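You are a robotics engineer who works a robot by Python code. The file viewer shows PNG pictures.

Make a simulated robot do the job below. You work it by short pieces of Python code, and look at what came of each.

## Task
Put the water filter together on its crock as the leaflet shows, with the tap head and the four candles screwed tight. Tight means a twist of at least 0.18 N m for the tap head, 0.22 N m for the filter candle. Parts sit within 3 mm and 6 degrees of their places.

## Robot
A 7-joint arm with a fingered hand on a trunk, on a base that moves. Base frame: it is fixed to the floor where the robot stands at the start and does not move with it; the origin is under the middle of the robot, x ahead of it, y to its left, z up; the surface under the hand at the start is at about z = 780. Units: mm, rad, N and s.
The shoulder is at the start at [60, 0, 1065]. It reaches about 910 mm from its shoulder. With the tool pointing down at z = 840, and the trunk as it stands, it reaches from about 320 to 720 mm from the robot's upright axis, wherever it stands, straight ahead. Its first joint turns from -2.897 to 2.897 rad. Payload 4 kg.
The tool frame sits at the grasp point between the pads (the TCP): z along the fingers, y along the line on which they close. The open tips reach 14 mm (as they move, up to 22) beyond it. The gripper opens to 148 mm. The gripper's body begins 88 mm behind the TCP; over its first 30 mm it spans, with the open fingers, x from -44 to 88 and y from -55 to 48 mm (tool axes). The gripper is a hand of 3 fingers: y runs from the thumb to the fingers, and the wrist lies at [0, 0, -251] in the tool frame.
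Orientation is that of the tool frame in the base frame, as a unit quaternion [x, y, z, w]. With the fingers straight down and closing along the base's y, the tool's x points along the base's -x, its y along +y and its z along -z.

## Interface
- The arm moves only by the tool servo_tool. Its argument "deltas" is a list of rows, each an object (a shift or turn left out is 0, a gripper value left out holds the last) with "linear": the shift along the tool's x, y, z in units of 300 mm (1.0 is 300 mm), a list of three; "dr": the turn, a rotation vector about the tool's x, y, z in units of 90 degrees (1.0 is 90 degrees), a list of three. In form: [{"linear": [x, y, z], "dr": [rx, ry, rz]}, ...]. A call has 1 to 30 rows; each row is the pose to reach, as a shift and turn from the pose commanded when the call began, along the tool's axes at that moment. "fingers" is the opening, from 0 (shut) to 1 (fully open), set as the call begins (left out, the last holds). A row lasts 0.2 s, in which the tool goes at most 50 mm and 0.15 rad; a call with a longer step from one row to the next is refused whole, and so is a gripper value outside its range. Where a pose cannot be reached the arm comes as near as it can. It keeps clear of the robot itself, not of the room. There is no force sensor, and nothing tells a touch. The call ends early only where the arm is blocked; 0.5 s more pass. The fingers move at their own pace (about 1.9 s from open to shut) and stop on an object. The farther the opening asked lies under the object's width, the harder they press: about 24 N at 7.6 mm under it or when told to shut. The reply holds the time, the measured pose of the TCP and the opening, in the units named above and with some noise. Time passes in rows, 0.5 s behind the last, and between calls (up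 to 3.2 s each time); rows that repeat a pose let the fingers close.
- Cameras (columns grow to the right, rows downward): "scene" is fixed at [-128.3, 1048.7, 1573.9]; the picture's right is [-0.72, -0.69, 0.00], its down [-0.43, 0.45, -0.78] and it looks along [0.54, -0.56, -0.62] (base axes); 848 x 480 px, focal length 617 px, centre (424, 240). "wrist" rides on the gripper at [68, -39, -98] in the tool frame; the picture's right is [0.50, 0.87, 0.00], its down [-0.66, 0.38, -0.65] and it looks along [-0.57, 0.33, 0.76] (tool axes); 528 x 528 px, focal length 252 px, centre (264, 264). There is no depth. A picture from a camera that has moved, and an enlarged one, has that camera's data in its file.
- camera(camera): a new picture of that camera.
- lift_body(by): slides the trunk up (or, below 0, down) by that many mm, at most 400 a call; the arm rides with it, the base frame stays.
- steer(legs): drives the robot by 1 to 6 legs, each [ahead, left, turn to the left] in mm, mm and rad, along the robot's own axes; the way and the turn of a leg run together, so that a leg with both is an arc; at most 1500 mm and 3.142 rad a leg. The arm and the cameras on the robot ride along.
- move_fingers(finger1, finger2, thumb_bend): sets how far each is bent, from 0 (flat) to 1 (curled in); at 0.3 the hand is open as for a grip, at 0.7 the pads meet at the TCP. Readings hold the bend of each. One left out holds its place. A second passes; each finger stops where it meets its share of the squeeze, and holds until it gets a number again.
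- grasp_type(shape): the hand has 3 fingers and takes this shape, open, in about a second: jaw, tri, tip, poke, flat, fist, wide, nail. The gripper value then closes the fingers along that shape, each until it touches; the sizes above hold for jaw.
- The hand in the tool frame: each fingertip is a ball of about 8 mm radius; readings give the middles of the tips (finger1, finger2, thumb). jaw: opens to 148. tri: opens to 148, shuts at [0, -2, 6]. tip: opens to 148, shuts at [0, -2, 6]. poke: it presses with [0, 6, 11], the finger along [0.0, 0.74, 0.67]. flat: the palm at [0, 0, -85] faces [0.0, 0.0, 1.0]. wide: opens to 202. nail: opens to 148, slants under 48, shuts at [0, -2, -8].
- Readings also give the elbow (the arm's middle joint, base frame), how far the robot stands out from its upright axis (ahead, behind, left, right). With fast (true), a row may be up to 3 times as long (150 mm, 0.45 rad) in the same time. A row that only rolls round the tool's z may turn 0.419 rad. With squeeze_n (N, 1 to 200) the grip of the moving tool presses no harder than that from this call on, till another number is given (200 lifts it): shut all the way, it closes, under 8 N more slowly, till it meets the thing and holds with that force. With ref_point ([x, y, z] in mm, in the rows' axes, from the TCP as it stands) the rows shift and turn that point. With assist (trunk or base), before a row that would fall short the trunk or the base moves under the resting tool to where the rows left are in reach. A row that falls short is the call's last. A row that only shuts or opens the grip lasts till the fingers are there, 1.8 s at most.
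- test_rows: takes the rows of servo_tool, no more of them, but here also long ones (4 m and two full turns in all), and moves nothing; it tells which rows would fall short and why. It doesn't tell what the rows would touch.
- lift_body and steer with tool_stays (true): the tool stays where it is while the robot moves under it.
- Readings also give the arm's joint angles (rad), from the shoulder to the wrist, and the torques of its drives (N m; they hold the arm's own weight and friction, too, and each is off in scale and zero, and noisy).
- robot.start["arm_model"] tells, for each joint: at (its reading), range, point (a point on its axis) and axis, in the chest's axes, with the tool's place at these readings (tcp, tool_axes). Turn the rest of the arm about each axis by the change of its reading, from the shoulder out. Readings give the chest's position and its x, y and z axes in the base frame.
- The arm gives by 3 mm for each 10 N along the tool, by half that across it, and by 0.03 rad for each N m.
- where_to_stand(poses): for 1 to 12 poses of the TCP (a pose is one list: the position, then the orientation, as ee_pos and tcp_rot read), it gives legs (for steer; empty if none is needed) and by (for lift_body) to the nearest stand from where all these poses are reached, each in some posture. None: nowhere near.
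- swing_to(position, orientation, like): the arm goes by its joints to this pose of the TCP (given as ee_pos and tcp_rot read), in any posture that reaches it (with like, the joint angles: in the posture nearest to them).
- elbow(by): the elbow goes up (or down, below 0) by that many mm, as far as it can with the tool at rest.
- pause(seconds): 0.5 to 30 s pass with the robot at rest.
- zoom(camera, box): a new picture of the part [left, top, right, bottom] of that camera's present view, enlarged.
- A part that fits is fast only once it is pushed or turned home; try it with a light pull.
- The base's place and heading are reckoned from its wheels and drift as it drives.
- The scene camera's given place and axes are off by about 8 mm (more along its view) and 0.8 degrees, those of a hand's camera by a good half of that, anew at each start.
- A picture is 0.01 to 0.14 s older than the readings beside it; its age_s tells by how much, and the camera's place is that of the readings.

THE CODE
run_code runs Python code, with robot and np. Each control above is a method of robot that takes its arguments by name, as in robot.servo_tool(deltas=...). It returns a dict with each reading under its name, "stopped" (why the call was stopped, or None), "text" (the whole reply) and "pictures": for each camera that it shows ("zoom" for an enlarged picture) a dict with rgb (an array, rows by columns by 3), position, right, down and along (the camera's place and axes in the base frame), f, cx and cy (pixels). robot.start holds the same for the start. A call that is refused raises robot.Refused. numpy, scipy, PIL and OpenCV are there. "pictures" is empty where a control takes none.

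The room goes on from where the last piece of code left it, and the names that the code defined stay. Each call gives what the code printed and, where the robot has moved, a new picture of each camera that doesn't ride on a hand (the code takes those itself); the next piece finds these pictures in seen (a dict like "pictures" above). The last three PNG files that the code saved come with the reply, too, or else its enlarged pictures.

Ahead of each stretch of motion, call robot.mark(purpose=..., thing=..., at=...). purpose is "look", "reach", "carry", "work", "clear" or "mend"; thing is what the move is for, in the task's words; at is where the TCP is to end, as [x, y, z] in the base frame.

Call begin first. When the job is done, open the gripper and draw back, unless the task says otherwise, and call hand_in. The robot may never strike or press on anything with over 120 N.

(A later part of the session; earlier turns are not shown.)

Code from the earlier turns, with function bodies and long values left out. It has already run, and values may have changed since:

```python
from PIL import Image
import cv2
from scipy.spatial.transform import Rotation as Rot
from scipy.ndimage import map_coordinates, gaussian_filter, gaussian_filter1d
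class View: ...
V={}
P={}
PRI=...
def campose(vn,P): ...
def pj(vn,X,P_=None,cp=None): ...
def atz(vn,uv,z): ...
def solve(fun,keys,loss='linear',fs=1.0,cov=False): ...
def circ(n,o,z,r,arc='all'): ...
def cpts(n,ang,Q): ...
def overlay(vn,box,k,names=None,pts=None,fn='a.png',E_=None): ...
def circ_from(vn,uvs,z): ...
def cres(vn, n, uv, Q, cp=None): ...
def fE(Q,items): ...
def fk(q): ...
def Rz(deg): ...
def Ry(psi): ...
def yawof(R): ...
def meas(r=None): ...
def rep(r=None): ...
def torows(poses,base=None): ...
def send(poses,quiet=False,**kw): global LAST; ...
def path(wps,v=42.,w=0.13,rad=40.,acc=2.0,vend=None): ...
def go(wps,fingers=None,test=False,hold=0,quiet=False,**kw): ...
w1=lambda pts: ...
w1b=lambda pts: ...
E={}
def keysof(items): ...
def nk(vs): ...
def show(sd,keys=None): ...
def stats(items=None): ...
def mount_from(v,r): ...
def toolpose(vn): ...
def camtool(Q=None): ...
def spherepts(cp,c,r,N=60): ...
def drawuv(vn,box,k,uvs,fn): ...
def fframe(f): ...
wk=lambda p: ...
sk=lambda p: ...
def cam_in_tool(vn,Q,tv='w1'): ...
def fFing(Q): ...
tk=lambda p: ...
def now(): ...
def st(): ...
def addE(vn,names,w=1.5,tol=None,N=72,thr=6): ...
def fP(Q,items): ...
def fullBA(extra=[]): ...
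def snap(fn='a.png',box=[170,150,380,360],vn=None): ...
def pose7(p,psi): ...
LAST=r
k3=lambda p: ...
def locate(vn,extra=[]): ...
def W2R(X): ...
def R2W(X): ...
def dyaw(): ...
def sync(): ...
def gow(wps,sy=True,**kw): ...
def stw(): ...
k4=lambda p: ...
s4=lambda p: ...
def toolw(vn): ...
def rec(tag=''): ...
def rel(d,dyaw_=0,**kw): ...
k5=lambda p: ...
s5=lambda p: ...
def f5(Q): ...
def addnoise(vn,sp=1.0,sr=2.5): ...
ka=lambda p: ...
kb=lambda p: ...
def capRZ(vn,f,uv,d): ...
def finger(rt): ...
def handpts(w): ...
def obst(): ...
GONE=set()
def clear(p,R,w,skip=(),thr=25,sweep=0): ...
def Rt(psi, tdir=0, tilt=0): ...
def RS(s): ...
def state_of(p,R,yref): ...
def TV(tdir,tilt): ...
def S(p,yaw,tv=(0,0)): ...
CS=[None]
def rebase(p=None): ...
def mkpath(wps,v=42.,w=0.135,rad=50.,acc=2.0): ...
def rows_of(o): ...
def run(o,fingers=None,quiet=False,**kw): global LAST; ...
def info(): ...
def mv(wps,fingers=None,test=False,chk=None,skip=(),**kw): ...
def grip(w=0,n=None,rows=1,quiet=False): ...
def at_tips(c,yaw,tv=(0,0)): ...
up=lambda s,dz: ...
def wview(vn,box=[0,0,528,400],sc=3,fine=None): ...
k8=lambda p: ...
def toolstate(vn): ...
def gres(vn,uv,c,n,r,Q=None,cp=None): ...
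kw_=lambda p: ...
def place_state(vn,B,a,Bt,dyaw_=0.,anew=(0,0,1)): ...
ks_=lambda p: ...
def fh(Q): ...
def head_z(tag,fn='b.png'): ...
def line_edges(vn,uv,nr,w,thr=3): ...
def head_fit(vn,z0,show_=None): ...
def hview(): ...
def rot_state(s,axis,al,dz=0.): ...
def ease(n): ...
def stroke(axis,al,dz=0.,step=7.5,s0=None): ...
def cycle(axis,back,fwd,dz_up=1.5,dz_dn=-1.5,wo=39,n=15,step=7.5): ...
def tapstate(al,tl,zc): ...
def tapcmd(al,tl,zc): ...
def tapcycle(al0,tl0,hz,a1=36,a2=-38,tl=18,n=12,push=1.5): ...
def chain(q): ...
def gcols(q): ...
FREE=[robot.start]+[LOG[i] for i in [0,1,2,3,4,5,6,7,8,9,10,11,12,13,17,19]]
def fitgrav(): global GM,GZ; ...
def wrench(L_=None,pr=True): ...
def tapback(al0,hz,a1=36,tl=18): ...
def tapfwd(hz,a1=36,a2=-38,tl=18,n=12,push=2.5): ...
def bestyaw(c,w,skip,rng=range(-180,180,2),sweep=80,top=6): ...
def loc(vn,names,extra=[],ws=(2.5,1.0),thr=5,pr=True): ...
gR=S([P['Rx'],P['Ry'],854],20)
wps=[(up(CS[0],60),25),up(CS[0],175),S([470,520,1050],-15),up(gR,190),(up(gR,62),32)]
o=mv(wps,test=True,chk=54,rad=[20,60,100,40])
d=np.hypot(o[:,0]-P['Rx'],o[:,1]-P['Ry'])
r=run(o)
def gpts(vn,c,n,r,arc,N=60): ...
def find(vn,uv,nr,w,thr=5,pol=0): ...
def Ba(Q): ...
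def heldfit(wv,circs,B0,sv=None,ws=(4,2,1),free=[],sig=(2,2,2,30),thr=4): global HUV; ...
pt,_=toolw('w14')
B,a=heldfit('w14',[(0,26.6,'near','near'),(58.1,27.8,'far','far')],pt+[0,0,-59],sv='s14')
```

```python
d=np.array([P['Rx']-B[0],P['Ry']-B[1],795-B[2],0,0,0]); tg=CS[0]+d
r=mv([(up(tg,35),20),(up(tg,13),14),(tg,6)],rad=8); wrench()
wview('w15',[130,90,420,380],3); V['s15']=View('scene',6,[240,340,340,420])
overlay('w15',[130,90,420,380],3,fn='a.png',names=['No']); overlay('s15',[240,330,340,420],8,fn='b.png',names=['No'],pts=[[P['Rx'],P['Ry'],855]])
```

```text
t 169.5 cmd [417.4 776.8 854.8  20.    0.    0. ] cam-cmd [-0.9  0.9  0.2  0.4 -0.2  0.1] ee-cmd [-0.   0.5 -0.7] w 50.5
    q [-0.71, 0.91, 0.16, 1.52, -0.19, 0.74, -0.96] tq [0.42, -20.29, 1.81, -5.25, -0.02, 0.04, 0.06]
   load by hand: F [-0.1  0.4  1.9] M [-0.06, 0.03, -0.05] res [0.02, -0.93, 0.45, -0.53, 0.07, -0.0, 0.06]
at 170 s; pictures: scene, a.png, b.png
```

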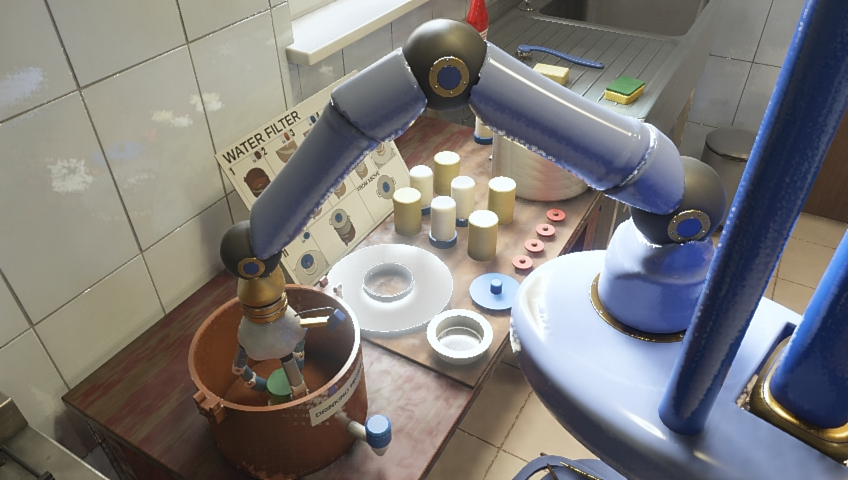

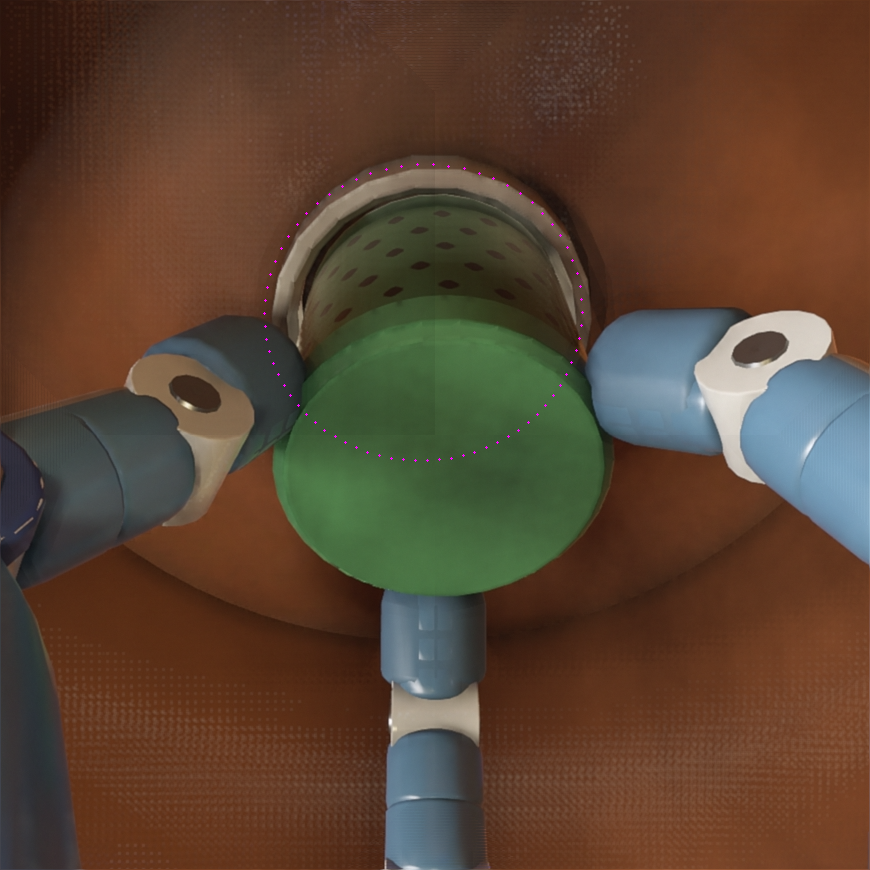

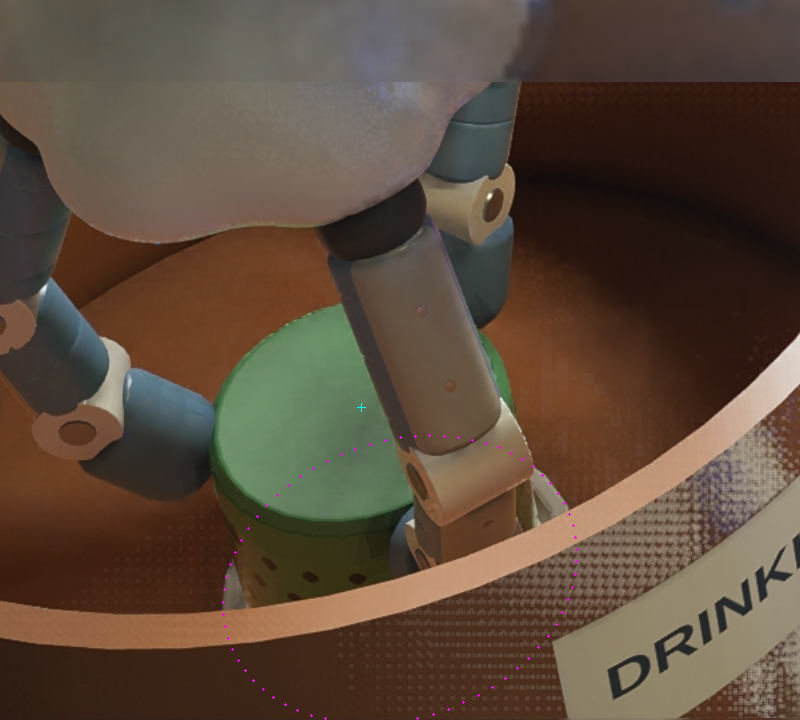

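```python
r=mv([up(CS[0],-3.5)],v=3); wrench()
V['s15']=View('scene',6,[240,340,340,420]); overlay('s15',[240,330,340,420],8,fn='b.png',names=['No'],pts=[[P['Rx'],P['Ry'],855]])
print(circ_from('s15',np.array([(214,425),(260,340),(335,305),(300,520),(380,508),(240,493)])/8+[240,330],855))
```

```text
t 170.3 cmd [417.4 776.8 851.3  20.    0.    0. ] cam-cmd [-1.2 -0.5  1.7  0.2 -0.2  0. ] ee-cmd [-0.7 -0.6  0.8] w 50.5
    q [-0.72, 0.92, 0.16, 1.51, -0.19, 0.73, -0.96] tq [-0.14, -18.82, 2.26, -4.49, 0.19, -0.37, -0.02]
   load by hand: F [-0.8  0.9 -1.9] M [0.35, -0.06, 0.03] res [-0.54, 0.59, 0.91, 0.23, 0.28, -0.41, -0.02]
[417.5 775.4  25.4   0.4]
at 170 s; pictures: scene, b.png
```

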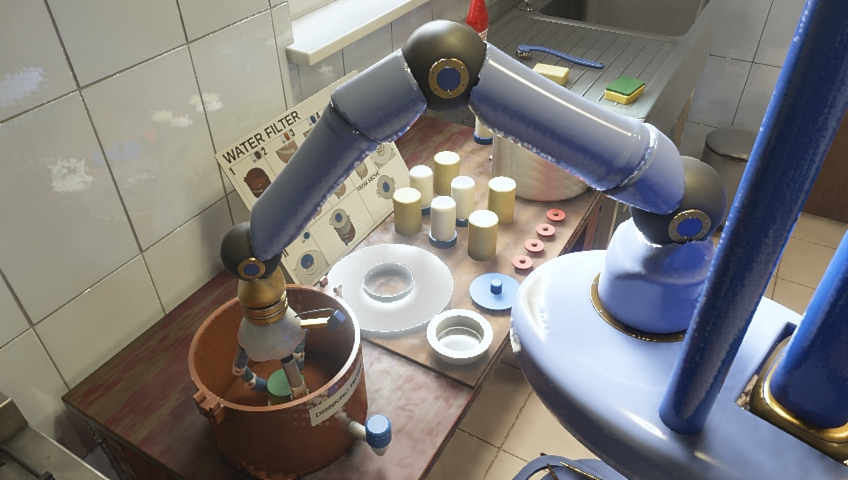

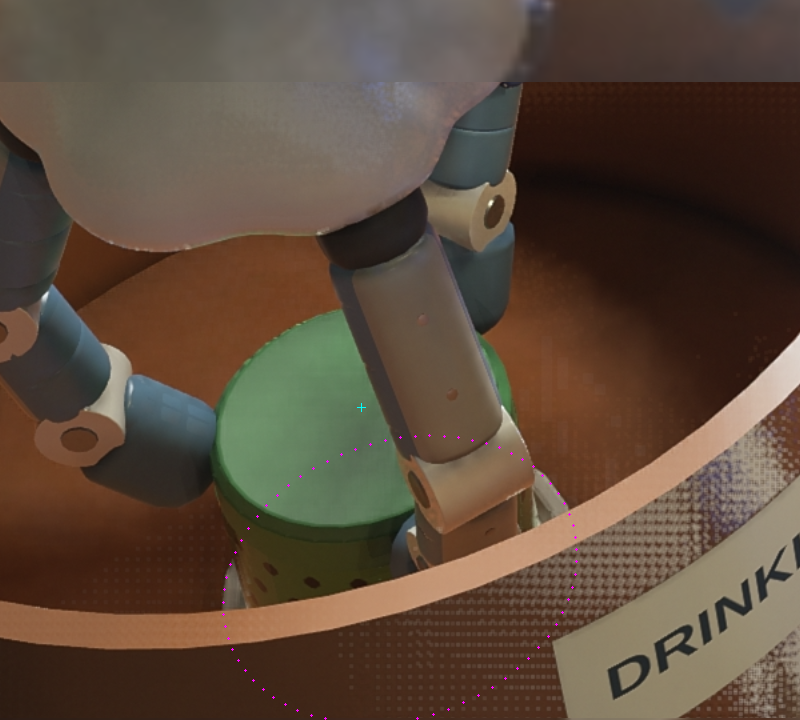

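```python
for n,vs in [('Pi',['s0','w0'])]:
    P['rPi']=114.6
    for vn in vs: addE(vn,[n],0.6 if vn=='s0' else 1.2)
it=[(k,v) for k,v in E.items() if k[1]=='Pi']; show(solve(lambda Q:fE(Q,it)/0.3,['rPi'],loss='cauchy',fs=1)); stats(it); print(P['rPo'],P['zP'],P['Px'],P['Py'])
Image.fromarray(V['w0'].render([100,0,300,200],6)).save('a.png')
im=np.concatenate([V['s0'].render([575,172,610,197],20),V['s0'].render([478,145,513,170],20)],1); im2=np.concatenate([V['s0'].render([188,385,233,428],15.555),V['s0'].render([308,268,353,311],15.555)],1)
Image.fromarray(im).save('b.png');Image.fromarray(im2).save('c.png')
```

```text
rPi=114.5±0.0
s0/Pi:72 0.03; w0/Pi:53 0.05
117.58997874805667 942.8854339550347 509.98055962751147 -31.273107823105068
at 170 s; pictures: a.png, b.png, c.png
```

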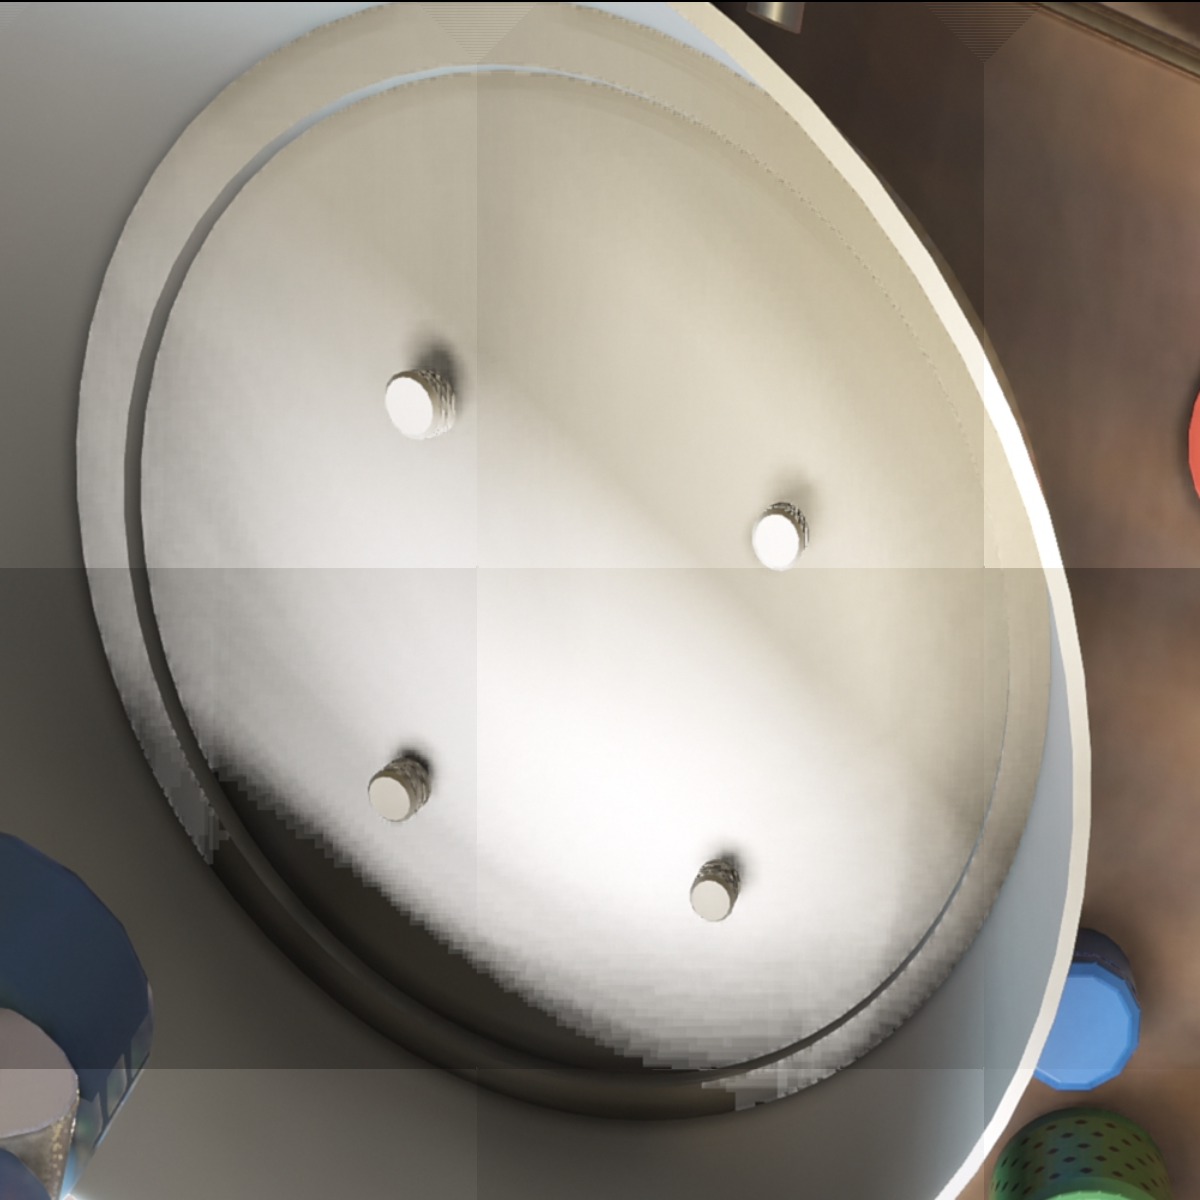

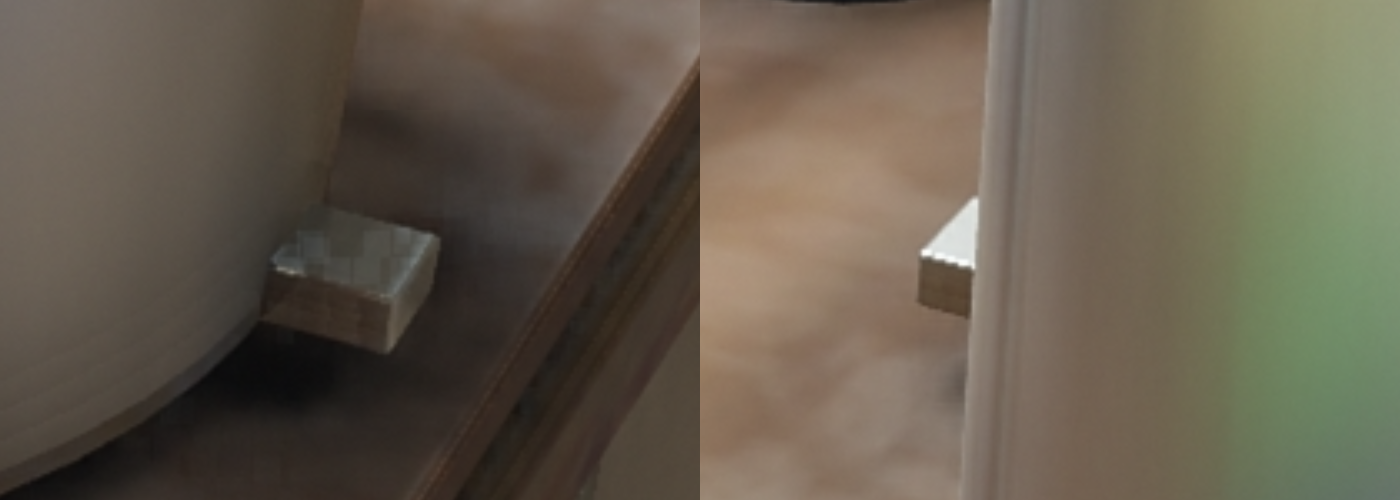

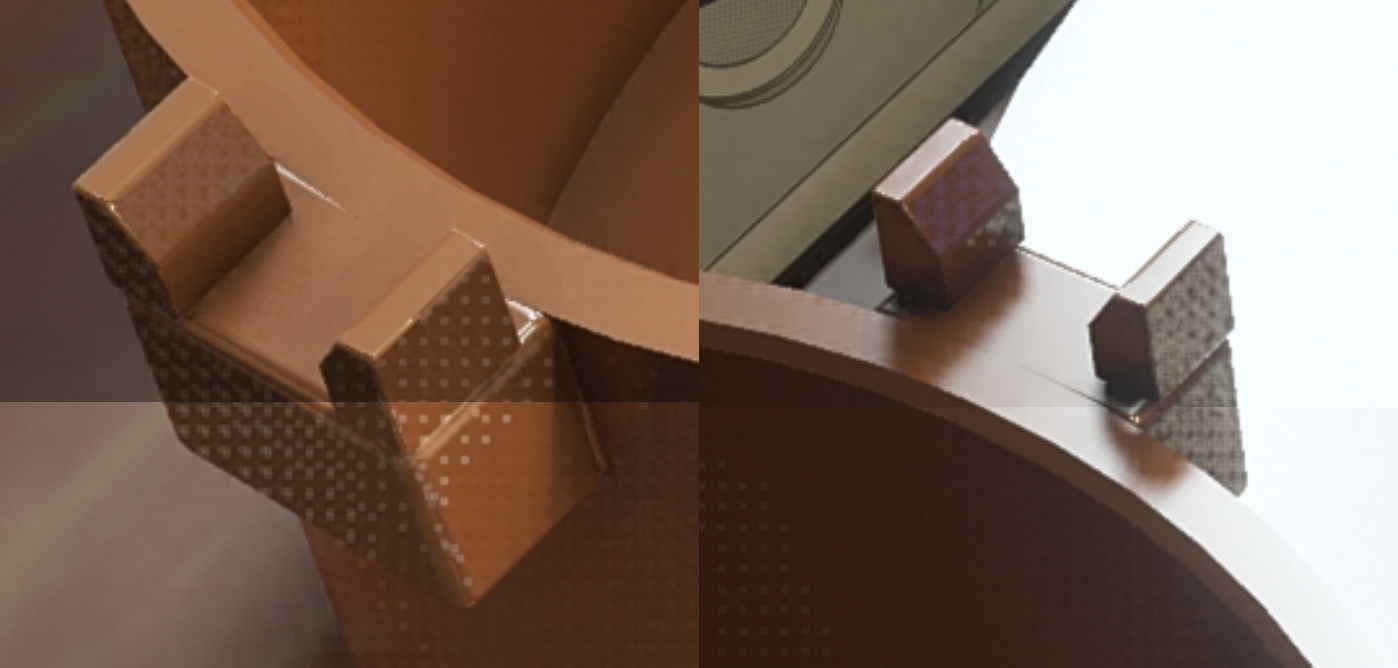

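```python
kp=lambda p:np.array(p)/6+[100,0]
for z in [810,815,820,825]:
    X=atz('w0',kp([(409,405),(777,541),(391,799),(711,900)]),z); c=X.mean(0); d=X-c
    print(z,c,np.hypot(d[:,0],d[:,1]),np.degrees(np.arctan2(d[:,1],d[:,0])),circ_from('w0',kp([(385,403),(400,377),(433,408),(417,435)]),z)[2])
for z in [795,800,805,810]:
    print(z,'wall foot',circ_from('w0',kp([(77,450),(190,125),(200,855),(440,1065),(650,1120),(1050,650),(950,965)]),z),'step top',circ_from('w0',kp([(124,480),(270,135),(490,64),(200,790),(1010,650),(860,1020)]),z),'step bottom',circ_from('w0',kp([(141,490),(290,145),(500,70),(215,780),(850,1010)]),z))
cP=np.array([P['Px'],P['Py']])
def polar(X,c): d=np.atleast_2d(X)[:,:2]-c; return np.c_[np.hypot(d[:,0],d[:,1]),np.degrees(np.arctan2(d[:,1],d[:,0]))]
for z in [808,812,816]:
    print('lug',z,polar(atz('s0',np.array([(391,297),(439,236)])/20+[575,172],z),cP).ravel(),polar(atz('s0',np.array([(919-700,254)])/20+[478,145],z),cP).ravel())
cR=np.array([P['Rx'],P['Ry']])
for z in [952,956,960]:
    X=np.r_[atz('s0',np.array([(76,186),(112,205),(333,343),(372,359)])/15.555+[188,385],z),atz('s0',np.array([(948-700,118),(976-700,131),(1193-700,219),(1220-700,232)])/15.555+[308,268],z)]
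    print('fork',z,X.mean(0),polar(X,cR).ravel())
print(polar(atz('s0',np.array([(176,316),(292,212)])/15.555+[188,385],942),cR),polar(atz('s0',np.array([(950-700,308),(1024-700,243)])/15.555+[308,268],942),cR))
```

```text
810 [511.1 -31.8 810. ] [58.6 58.3 58.3 58.3] [-122.3  147.6  -32.1   57.7] 5.1510595410701425
815 [509.7 -31.2 815. ] [57.9 57.6 57.6 57.6] [-122.3  147.6  -32.1   57.7] 5.0900240588948105
820 [508.4 -30.6 820. ] [57.2 56.9 56.9 56.9] [-122.3  147.6  -32.1   57.7] 5.028988576706444
825 [507.1 -29.9 825. ] [56.5 56.2 56.2 56.2] [-122.3  147.6  -32.1   57.7] 4.967953094533397
795 wall foot [513.  -33.2 117.5   0.5] step top [513.6 -32.4 108.2   0.4] step bottom [511.  -31.7 105.2   0.1]
800 wall foot [511.7 -32.6 116.1   0.5] step top [512.3 -31.8 107.    0.4] step bottom [509.7 -31.1 104.    0.1]
805 wall foot [510.3 -32.  114.8   0.5] step top [511.  -31.2 105.8   0.4] step bottom [508.4 -30.5 102.8   0.1]
810 wall foot [509.  -31.4 113.5   0.5] step top [509.7 -30.6 104.5   0.4] step bottom [507.2 -29.9 101.6   0.1]
lug 808 [ 130.2 -168.3  131.5 -161.8] [134.4  13.9]
lug 812 [ 131.8 -171.   132.4 -164.5] [131.9  16.6]
lug 816 [ 133.8 -173.6  133.7 -167.3] [129.8  19.4]
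fork 952 [418.6 772.7 952. ] [132.4  94.  131.7  95.7 131.8 106.8 131.7 108.5 136.1 -69.6 135.5 -71.1
 135.4 -82.4 135.5 -83.8]
fork 956 [415.  774.5 956. ] [133.6  95.5 133.1  97.1 133.8 108.  133.8 109.7 132.3 -70.8 131.8 -72.3
 132.3 -83.8 132.5 -85.3]
fork 960 [411.4 776.3 960. ] [134.9  96.9 134.5  98.6 135.8 109.2 135.9 110.9 128.6 -72.  128.2 -73.6
 129.3 -85.3 129.6 -86.8]
[[132.2  97.9]
 [120.   97.6]] [[121.1 -73.2]
 [132.3 -73.8]]
at 170 s; pictures: none, as the robot has not moved
```

```python
robot.mark(purpose='clear',thing='green cartridge',at=[417,776,990])
gP=S([P['Px'],P['Py'],900],-70)
wps=[(up(CS[0],40),20),up(CS[0],160),S([480,400,1030],-25),up(gP,115),(up(gP,70),30)]
o=mv(wps,test=True,chk=100,rad=[15,45,100,40])
print(clear(CS[0][:3],RS(CS[0]),100))
o=mv(wps,test=True,chk=148,rad=[15,45,100,40])
```

```text
rows 27 clear {}
every row is in reach
fingertips at the last pose, as now bent (base frame): [[518.0, 11.0, 967.0], [537.0, -42.0, 967.0], [482.0, -34.0, 966.0]]
[(15.4, 'R', 'cam')]
rows 27 clear {}
every row is in reach
fingertips at the last pose, as now bent (base frame): [[518.0, 11.0, 967.0], [537.0, -42.0, 967.0], [482.0, -34.0, 966.0]]
at 170 s; pictures: scene
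```

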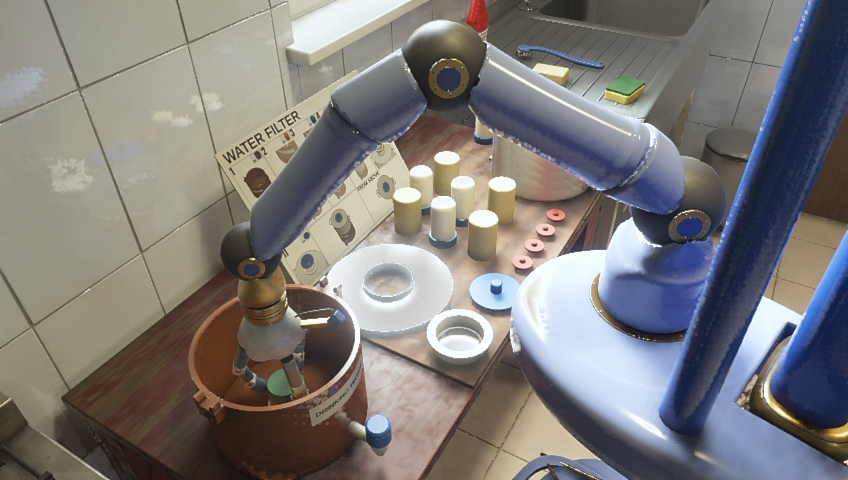

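```python
robot.mark(purpose='reach',thing='upper pot',at=[510,-31,900])
wps=[(up(CS[0],40),22),up(CS[0],160),S([480,400,1030],-25),up(gP,120),(gP+[1,-1,-1.5,0,0,0],32)]
o=mv(wps,test=True,chk=148,rad=[15,45,100,40])
r=run(np.r_[[up(CS[0],0.4)],o],fingers=148); FREE.append(LAST)
P.update(zPf=799.7,rPf=104.,zPs=805.,rPs=114.6); circ('Pf','P','zPf','rPf'); circ('Ps','P','zPs','rPs')
wview('w16',[0,0,528,440],3); overlay('w16',[0,0,528,440],2.5,fn='a.png',names=['Pf','Ps','Po','Pi'],pts=[[P['Px']+57.7*np.cos(a_),P['Py']+57.7*np.sin(a_),814.5] for a_ in np.radians(57.7+np.arange(4)*90)])
V['s16']=View('scene',6,[240,340,340,420]); overlay('s16',[240,330,340,420],8,fn='b.png',names=['No'],pts=[[P['Rx'],P['Ry'],853]])
```

```text
rows 29 clear {}
every row is in reach
fingertips at the last pose, as now bent (base frame): [[519.0, 10.0, 896.0], [538.0, -44.0, 896.0], [482.0, -35.0, 895.0]]
t 178.4 cmd [511.  -32.3 898.5 -70.    0.    0. ] cam-cmd [ 0.3  1.5  1.3 -0.  -0.2  0.1] ee-cmd [0.  0.4 0.9] w 148.3
    q [0.61, 1.1, -0.32, 0.97, 0.31, 1.1, -1.24] tq [0.45, -22.32, -1.46, -5.62, -0.25, 0.11, 0.03]
at 178 s; pictures: scene, a.png, b.png
```

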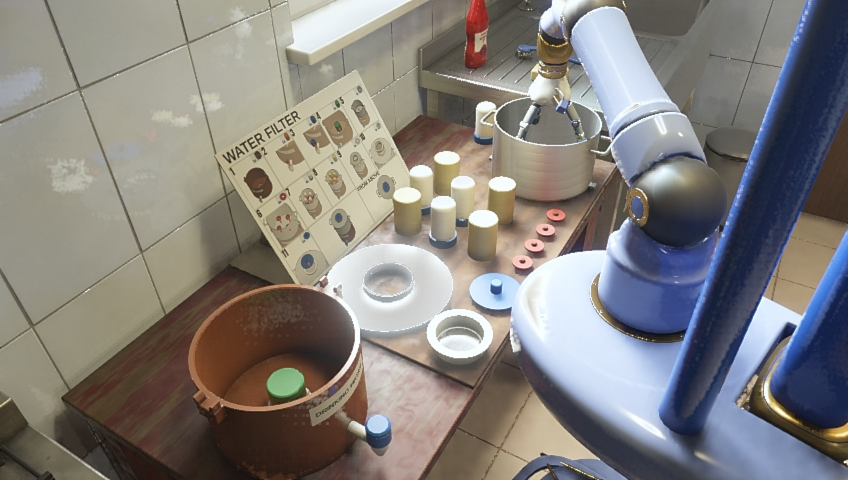

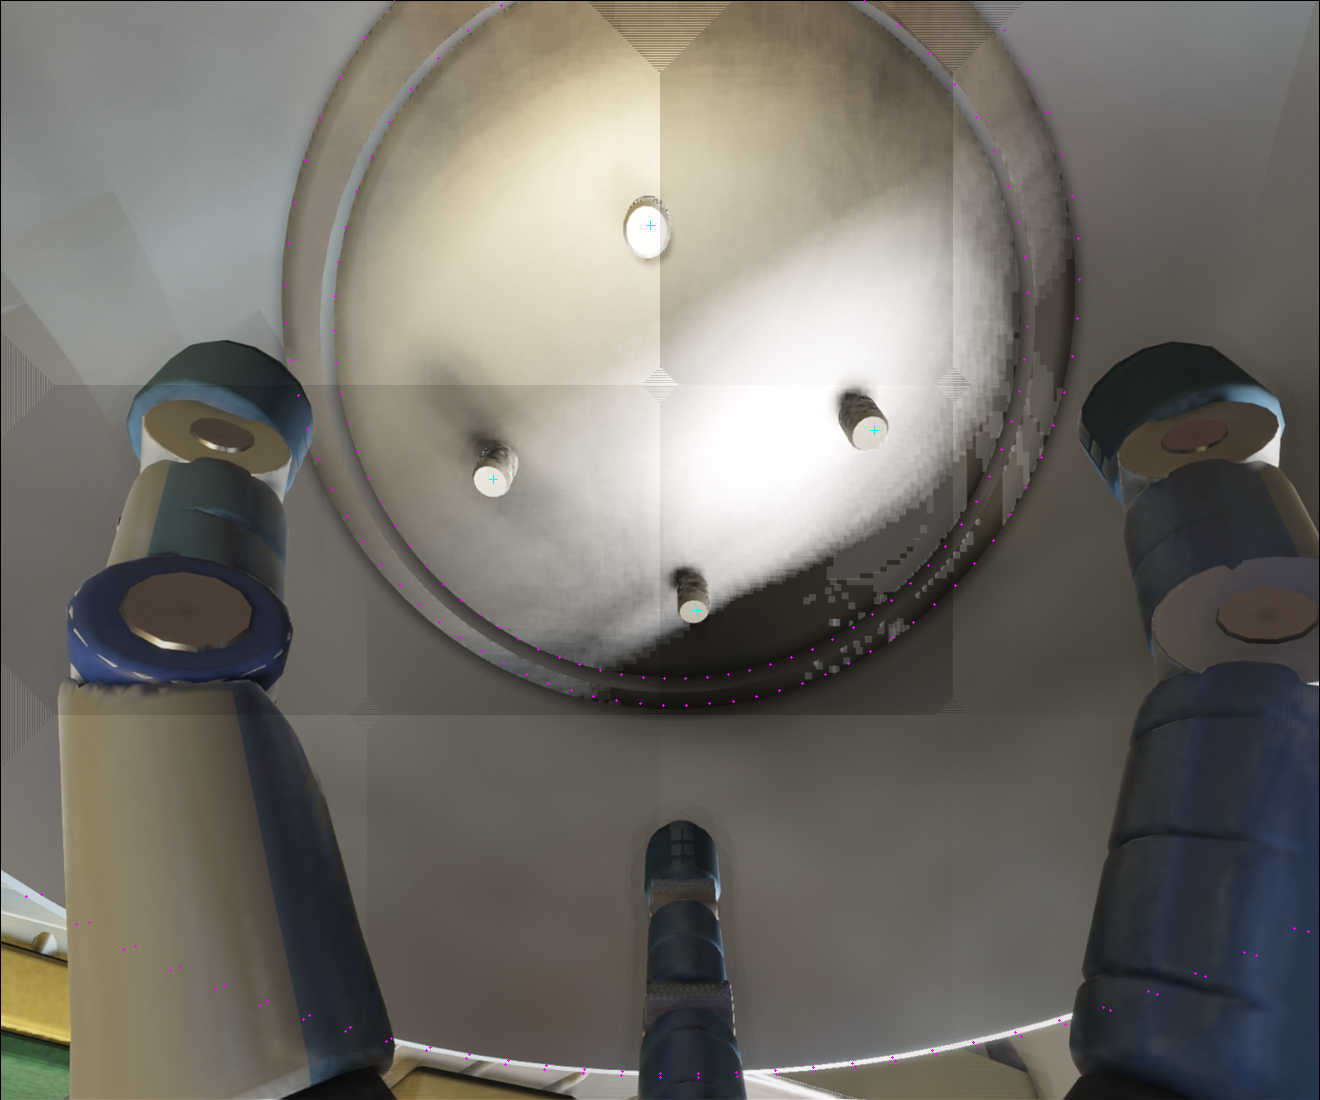

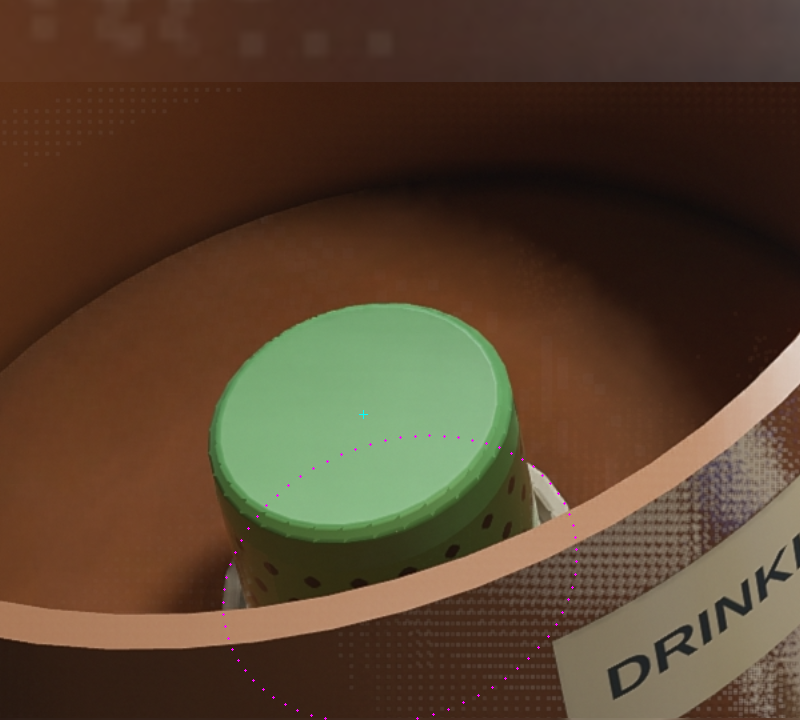

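```python
def studs(cx,cy,ang,z): 
    a_=np.radians(ang+np.arange(4)*90); return np.stack([cx+57.7*np.cos(a_),cy+57.7*np.sin(a_),np.full(4,z)],1)
obs=np.array([(646,232),(870,433),(693,611),(492,481)])/2.5; X=studs(P['Px'],P['Py'],57.7,814.5); pr=pj('w16',X)
idx=[np.argmin(np.linalg.norm(pr-o_,axis=1)) for o_ in obs]
show(solve(lambda Q:(pj('w16',X[idx],Q)-obs).ravel()/0.3,nk(['w16']))); print(toolstate('w16')-gP)
r=robot.grasp_type(shape='wide'); LAST=r; print(r['text'])
T_=np.array(r['fingertips']); print(np.hypot(T_[:,0],T_[:,1])); wrench()
wview('w17',[0,0,528,440],2); overlay('w17',[0,0,528,440],2.2,fn='a.png',names=['Po','Pi'],pts=X)
```

```text
w16_x=-0.3±0.4, w16_y=1.5±0.4, w16_z=1.2±0.4, w16_rx=0.2±2.1, w16_ry=0.2±2.2, w16_rz=0.9±1.5
[ 1.   2.1  1.   0.  -0.2  0.1]
time_s: 179.3
ee_pos: [512.4, -23.3, 899.4]
tcp_rot: [0.57, 0.821, -0.003, 0.001]
width: 198.1
shape: wide
bend: [0.1, 0.08, 0.0]
fingertips: [[90.5, 52.7, -7.7], [-92.0, 54.3, -8.5], [-0.1, -107.9, -12.8]]
joint angles: [0.607, 1.105, -0.318, 0.974, 0.312, 1.103, -1.244]
joint torques: [-0.67, -22.87, -0.69, -6.22, 0.24, 0.22, 0.02]
elbow: [315.9, 207.7, 1265.2]
trunk travel left (down, up): [-580.0, 10.0]
robot x, y, heading: [1.0, 391.9, 0.003]
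stands out: [606.0, 285.0, 339.0, 504.0]
chest position: [-1.3, 395.6, 1143.0]
chest axes: [[1.0, 0.0077, 0.0], [-0.0077, 1.0, 0.0002], [0.0, -0.0002, 1.0]]
[104.7 106.8 107.9]
   load by hand: F [1.1 1.4 1.9] M [0.02, 0.1, -0.02] res [-1.07, -0.99, 0.64, -0.59, 0.33, 0.19, 0.02]
at 179 s; pictures: scene, a.png
```

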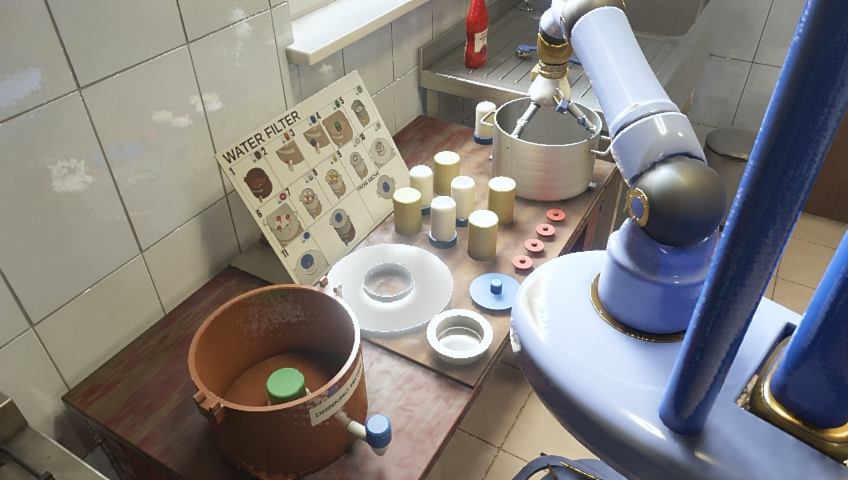

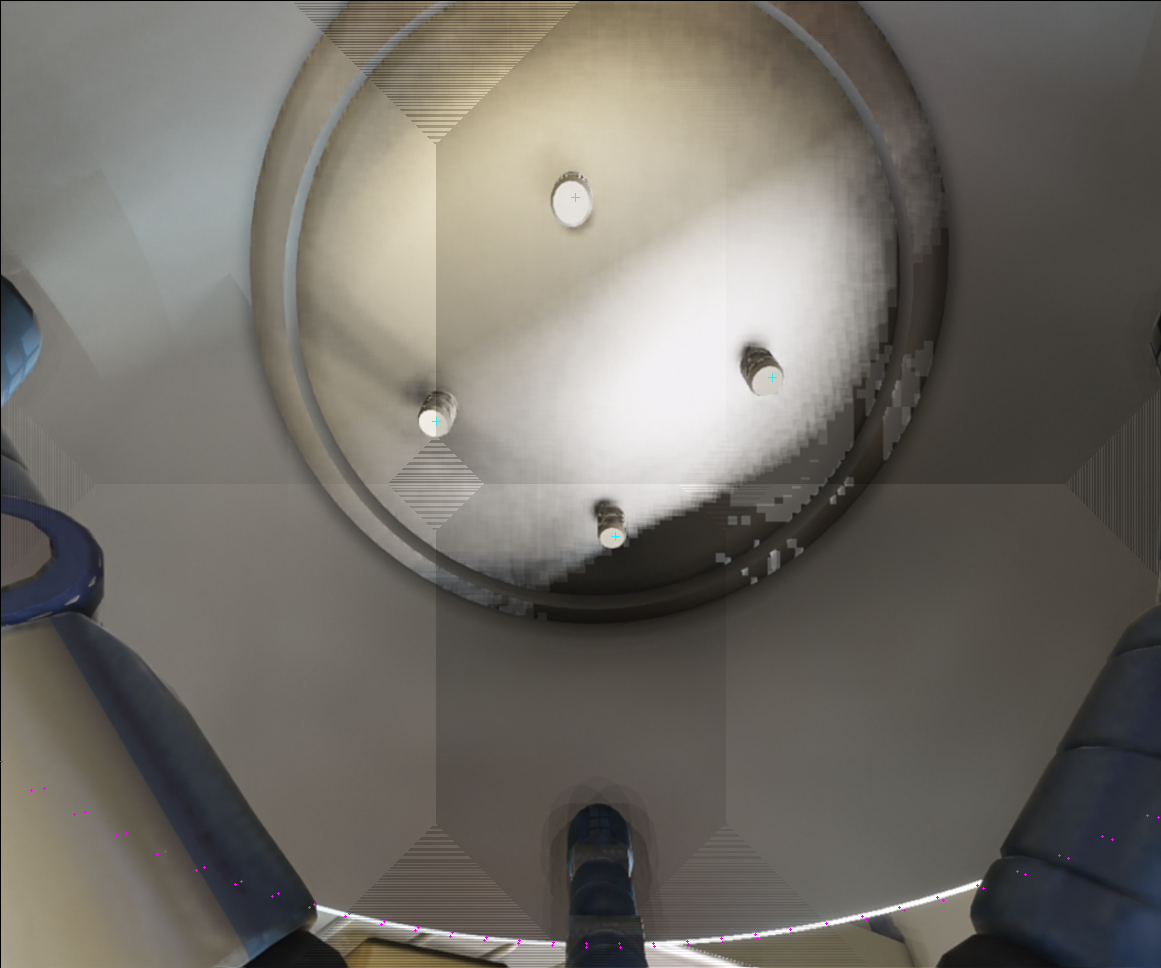

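```python
robot.mark(purpose='carry',thing='upper pot',at=[416,774,1039])
sP0=CS[0].copy()
r=mv([up(CS[0],16)],v=6); wrench(); print(r['fingertips'])
V['s17']=View('scene',6,[480,85,620,205]); overlay('s17',[470,60,630,210],7,fn='b.png',names=['Po'])
wview('w18',[0,0,528,440],2); overlay('w18',[0,0,528,440],2.2,fn='a.png',names=['Po','Pi'],pts=X)
```

```text
t 180.8 cmd [511.  -32.3 914.5 -70.    0.    0. ] cam-cmd [ 1.6  0.4  0.8  0.1 -0.2  0.1] ee-cmd [ 0.9 -1.6  1. ] w 198.0
    q [0.61, 1.09, -0.32, 0.96, 0.3, 1.14, -1.24] tq [0.14, -25.51, -2.13, -8.14, -0.1, 0.14, 0.02]
   load by hand: F [ 1.3 -0.9  7.1] M [0.27, 0.41, -0.02] res [-0.26, -3.69, -0.83, -2.44, -0.01, 0.11, 0.02]
[[94.0, 54.2, -9.2], [-92.1, 53.4, -8.2], [-0.1, -104.9, -11.3]]
at 181 s; pictures: scene, b.png, a.png
```

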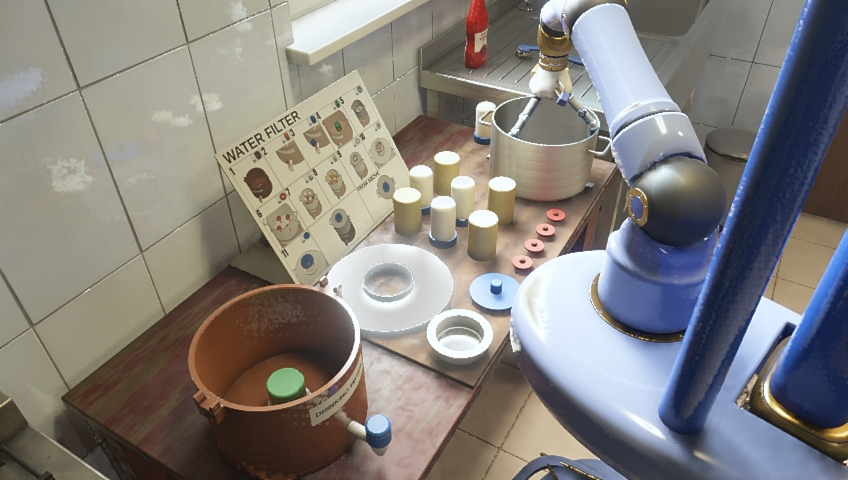

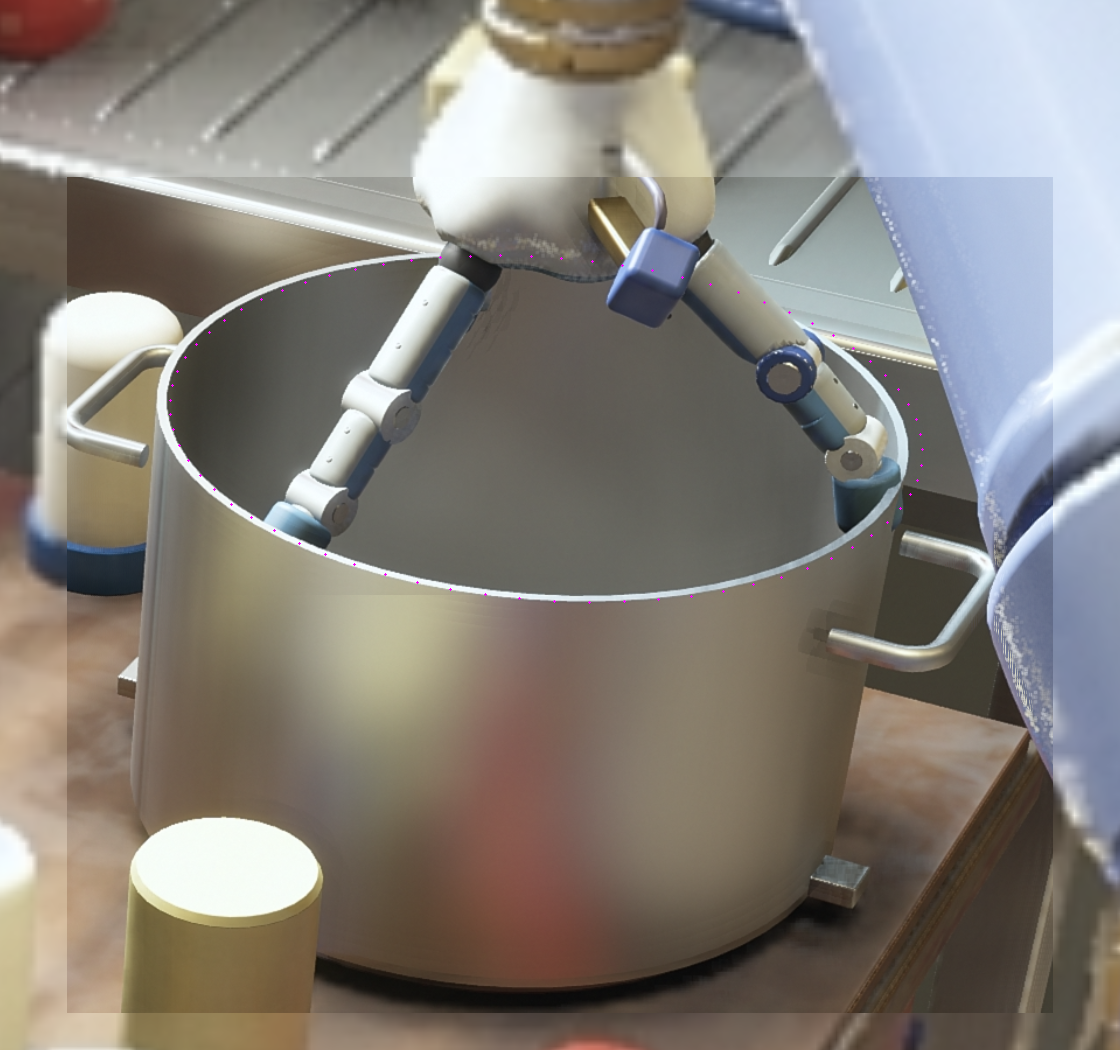

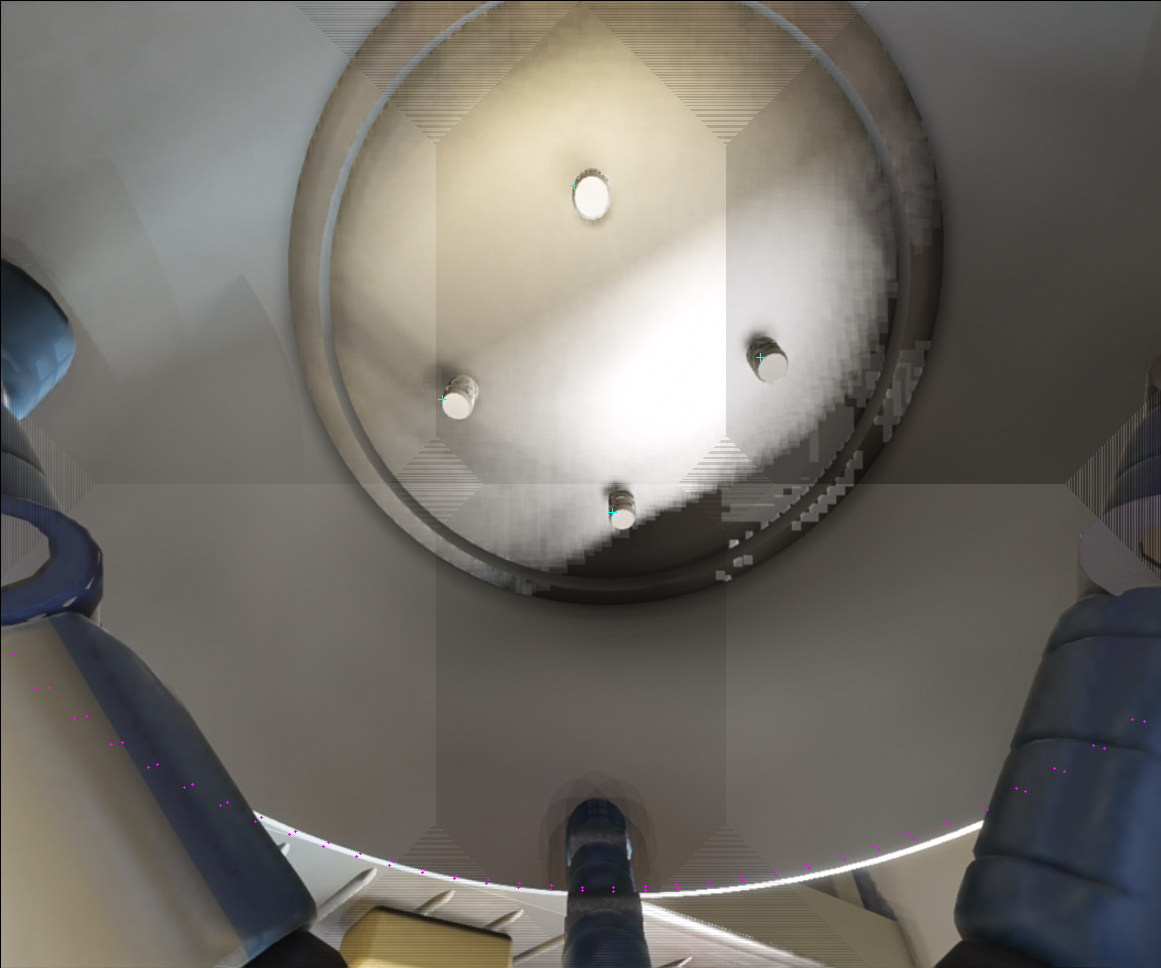

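```python
obs=np.array([(592,198),(772,367),(623,518),(457,405)])/2.2
P.update(Bx=P['Px'],By=P['Py'],Bz=793.3,ax=0.,ay=0.,pa=57.7)
for k in ['Bx','By','Bz','ax','ay']: PRI.pop(k,None)
def potX(Q):
    B,a=Ba(Q); ax_=np.cross([0,0,1],a); Rp=Rot.from_rotvec(ax_).as_matrix(); return B+studs(0,0,Q['pa'],21.2)@Rp.T
pr=pj('w18',potX(P)); idx=[np.argmin(np.linalg.norm(pr-o_,axis=1)) for o_ in obs]
kq=lambda p:np.array(p)/7+[470,60]
rim=kq([(156,410),(260,287),(400,255),(908,440),(860,355),(590,601),(300,541),(800,563)]); rimw=np.array([(260,815),(420,872),(700,896),(860,867),(975,826)])/2.2
def fp(Q):
    B,a=Ba(Q); return np.r_[(pj('w18',potX(Q)[idx],Q)-obs).ravel()/0.4,gres('s17',rim,B+a*149.6,a,117.6,Q)/0.2,gres('w18',rimw,B+a*149.6,a,116.5,Q)/0.6]
show(solve(fp,['Bx','By','Bz','ax','ay','pa']+nk(['w18']))); print(fp(P))
```

```text
Bx=515.3±0.6, By=-29.8±0.9, Bz=794.4±0.5, ax=-9.4±2.3, ay=0.6±2.4, pa=57.4±0.2, w18_x=0.0±0.6, w18_y=-0.3±0.8, w18_z=1.1±0.6, w18_rx=-1.1±2.2, w18_ry=1.7±2.1, w18_rz=-0.1±2.5
[ 0.  -1.2  0.8  0.6  0.1  1.3 -0.5  1.1  1.8 -0.1 -1.5 -0.6  2.4  1.6
 -2.  -0.3 -1.1 -0.1  2.4  1.3 -0.9]
at 181 s; pictures: none, as the robot has not moved
```

```python
robot.mark(purpose='mend',thing='upper pot',at=[425,44,867])
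r=robot.grasp_type(shape='jaw'); LAST=r; print(r['width'],r['shape'])
P['P0x'],P['P0y']=P['Px'],P['Py']
for k in list(E):
    if k[1] in('Po','Pi'): E[(k[0],k[1]+'old')]=E.pop(k)
circ('Poold','P0','zP','rPo');circ('Piold','P0','zP','rPi')
wview('w19',[0,0,528,440],2.5); V['s19']=View('scene',6,[480,85,620,205])
P['Px'],P['Py']=514.5,-29.8
for w_ in (2,0.8):
    addE('s19',['Po'],w_*0.7); addE('s19',['Pi'],0.5) if w_<1 else None
    it=[(k,v) for k,v in E.items() if k[0]=='s19']; sd=solve(lambda Q:fE(Q,it)/0.3,['Px','Py'],loss='cauchy',fs=1)
show(sd); stats(it)
overlay('w19',[0,0,528,440],2.2,fn='a.png',names=['Po','Pi'],pts=studs(P['Px'],P['Py'],57.5,814.5)); overlay('s19',[470,60,630,210],6,fn='b.png',names=['Po'])
```

```text
148.1 jaw
Px=512.8±0.1, Py=-29.1±0.1
s19/Po:63 0.03; s19/Pi:64 0.04
at 182 s; pictures: scene, a.png, b.png
```

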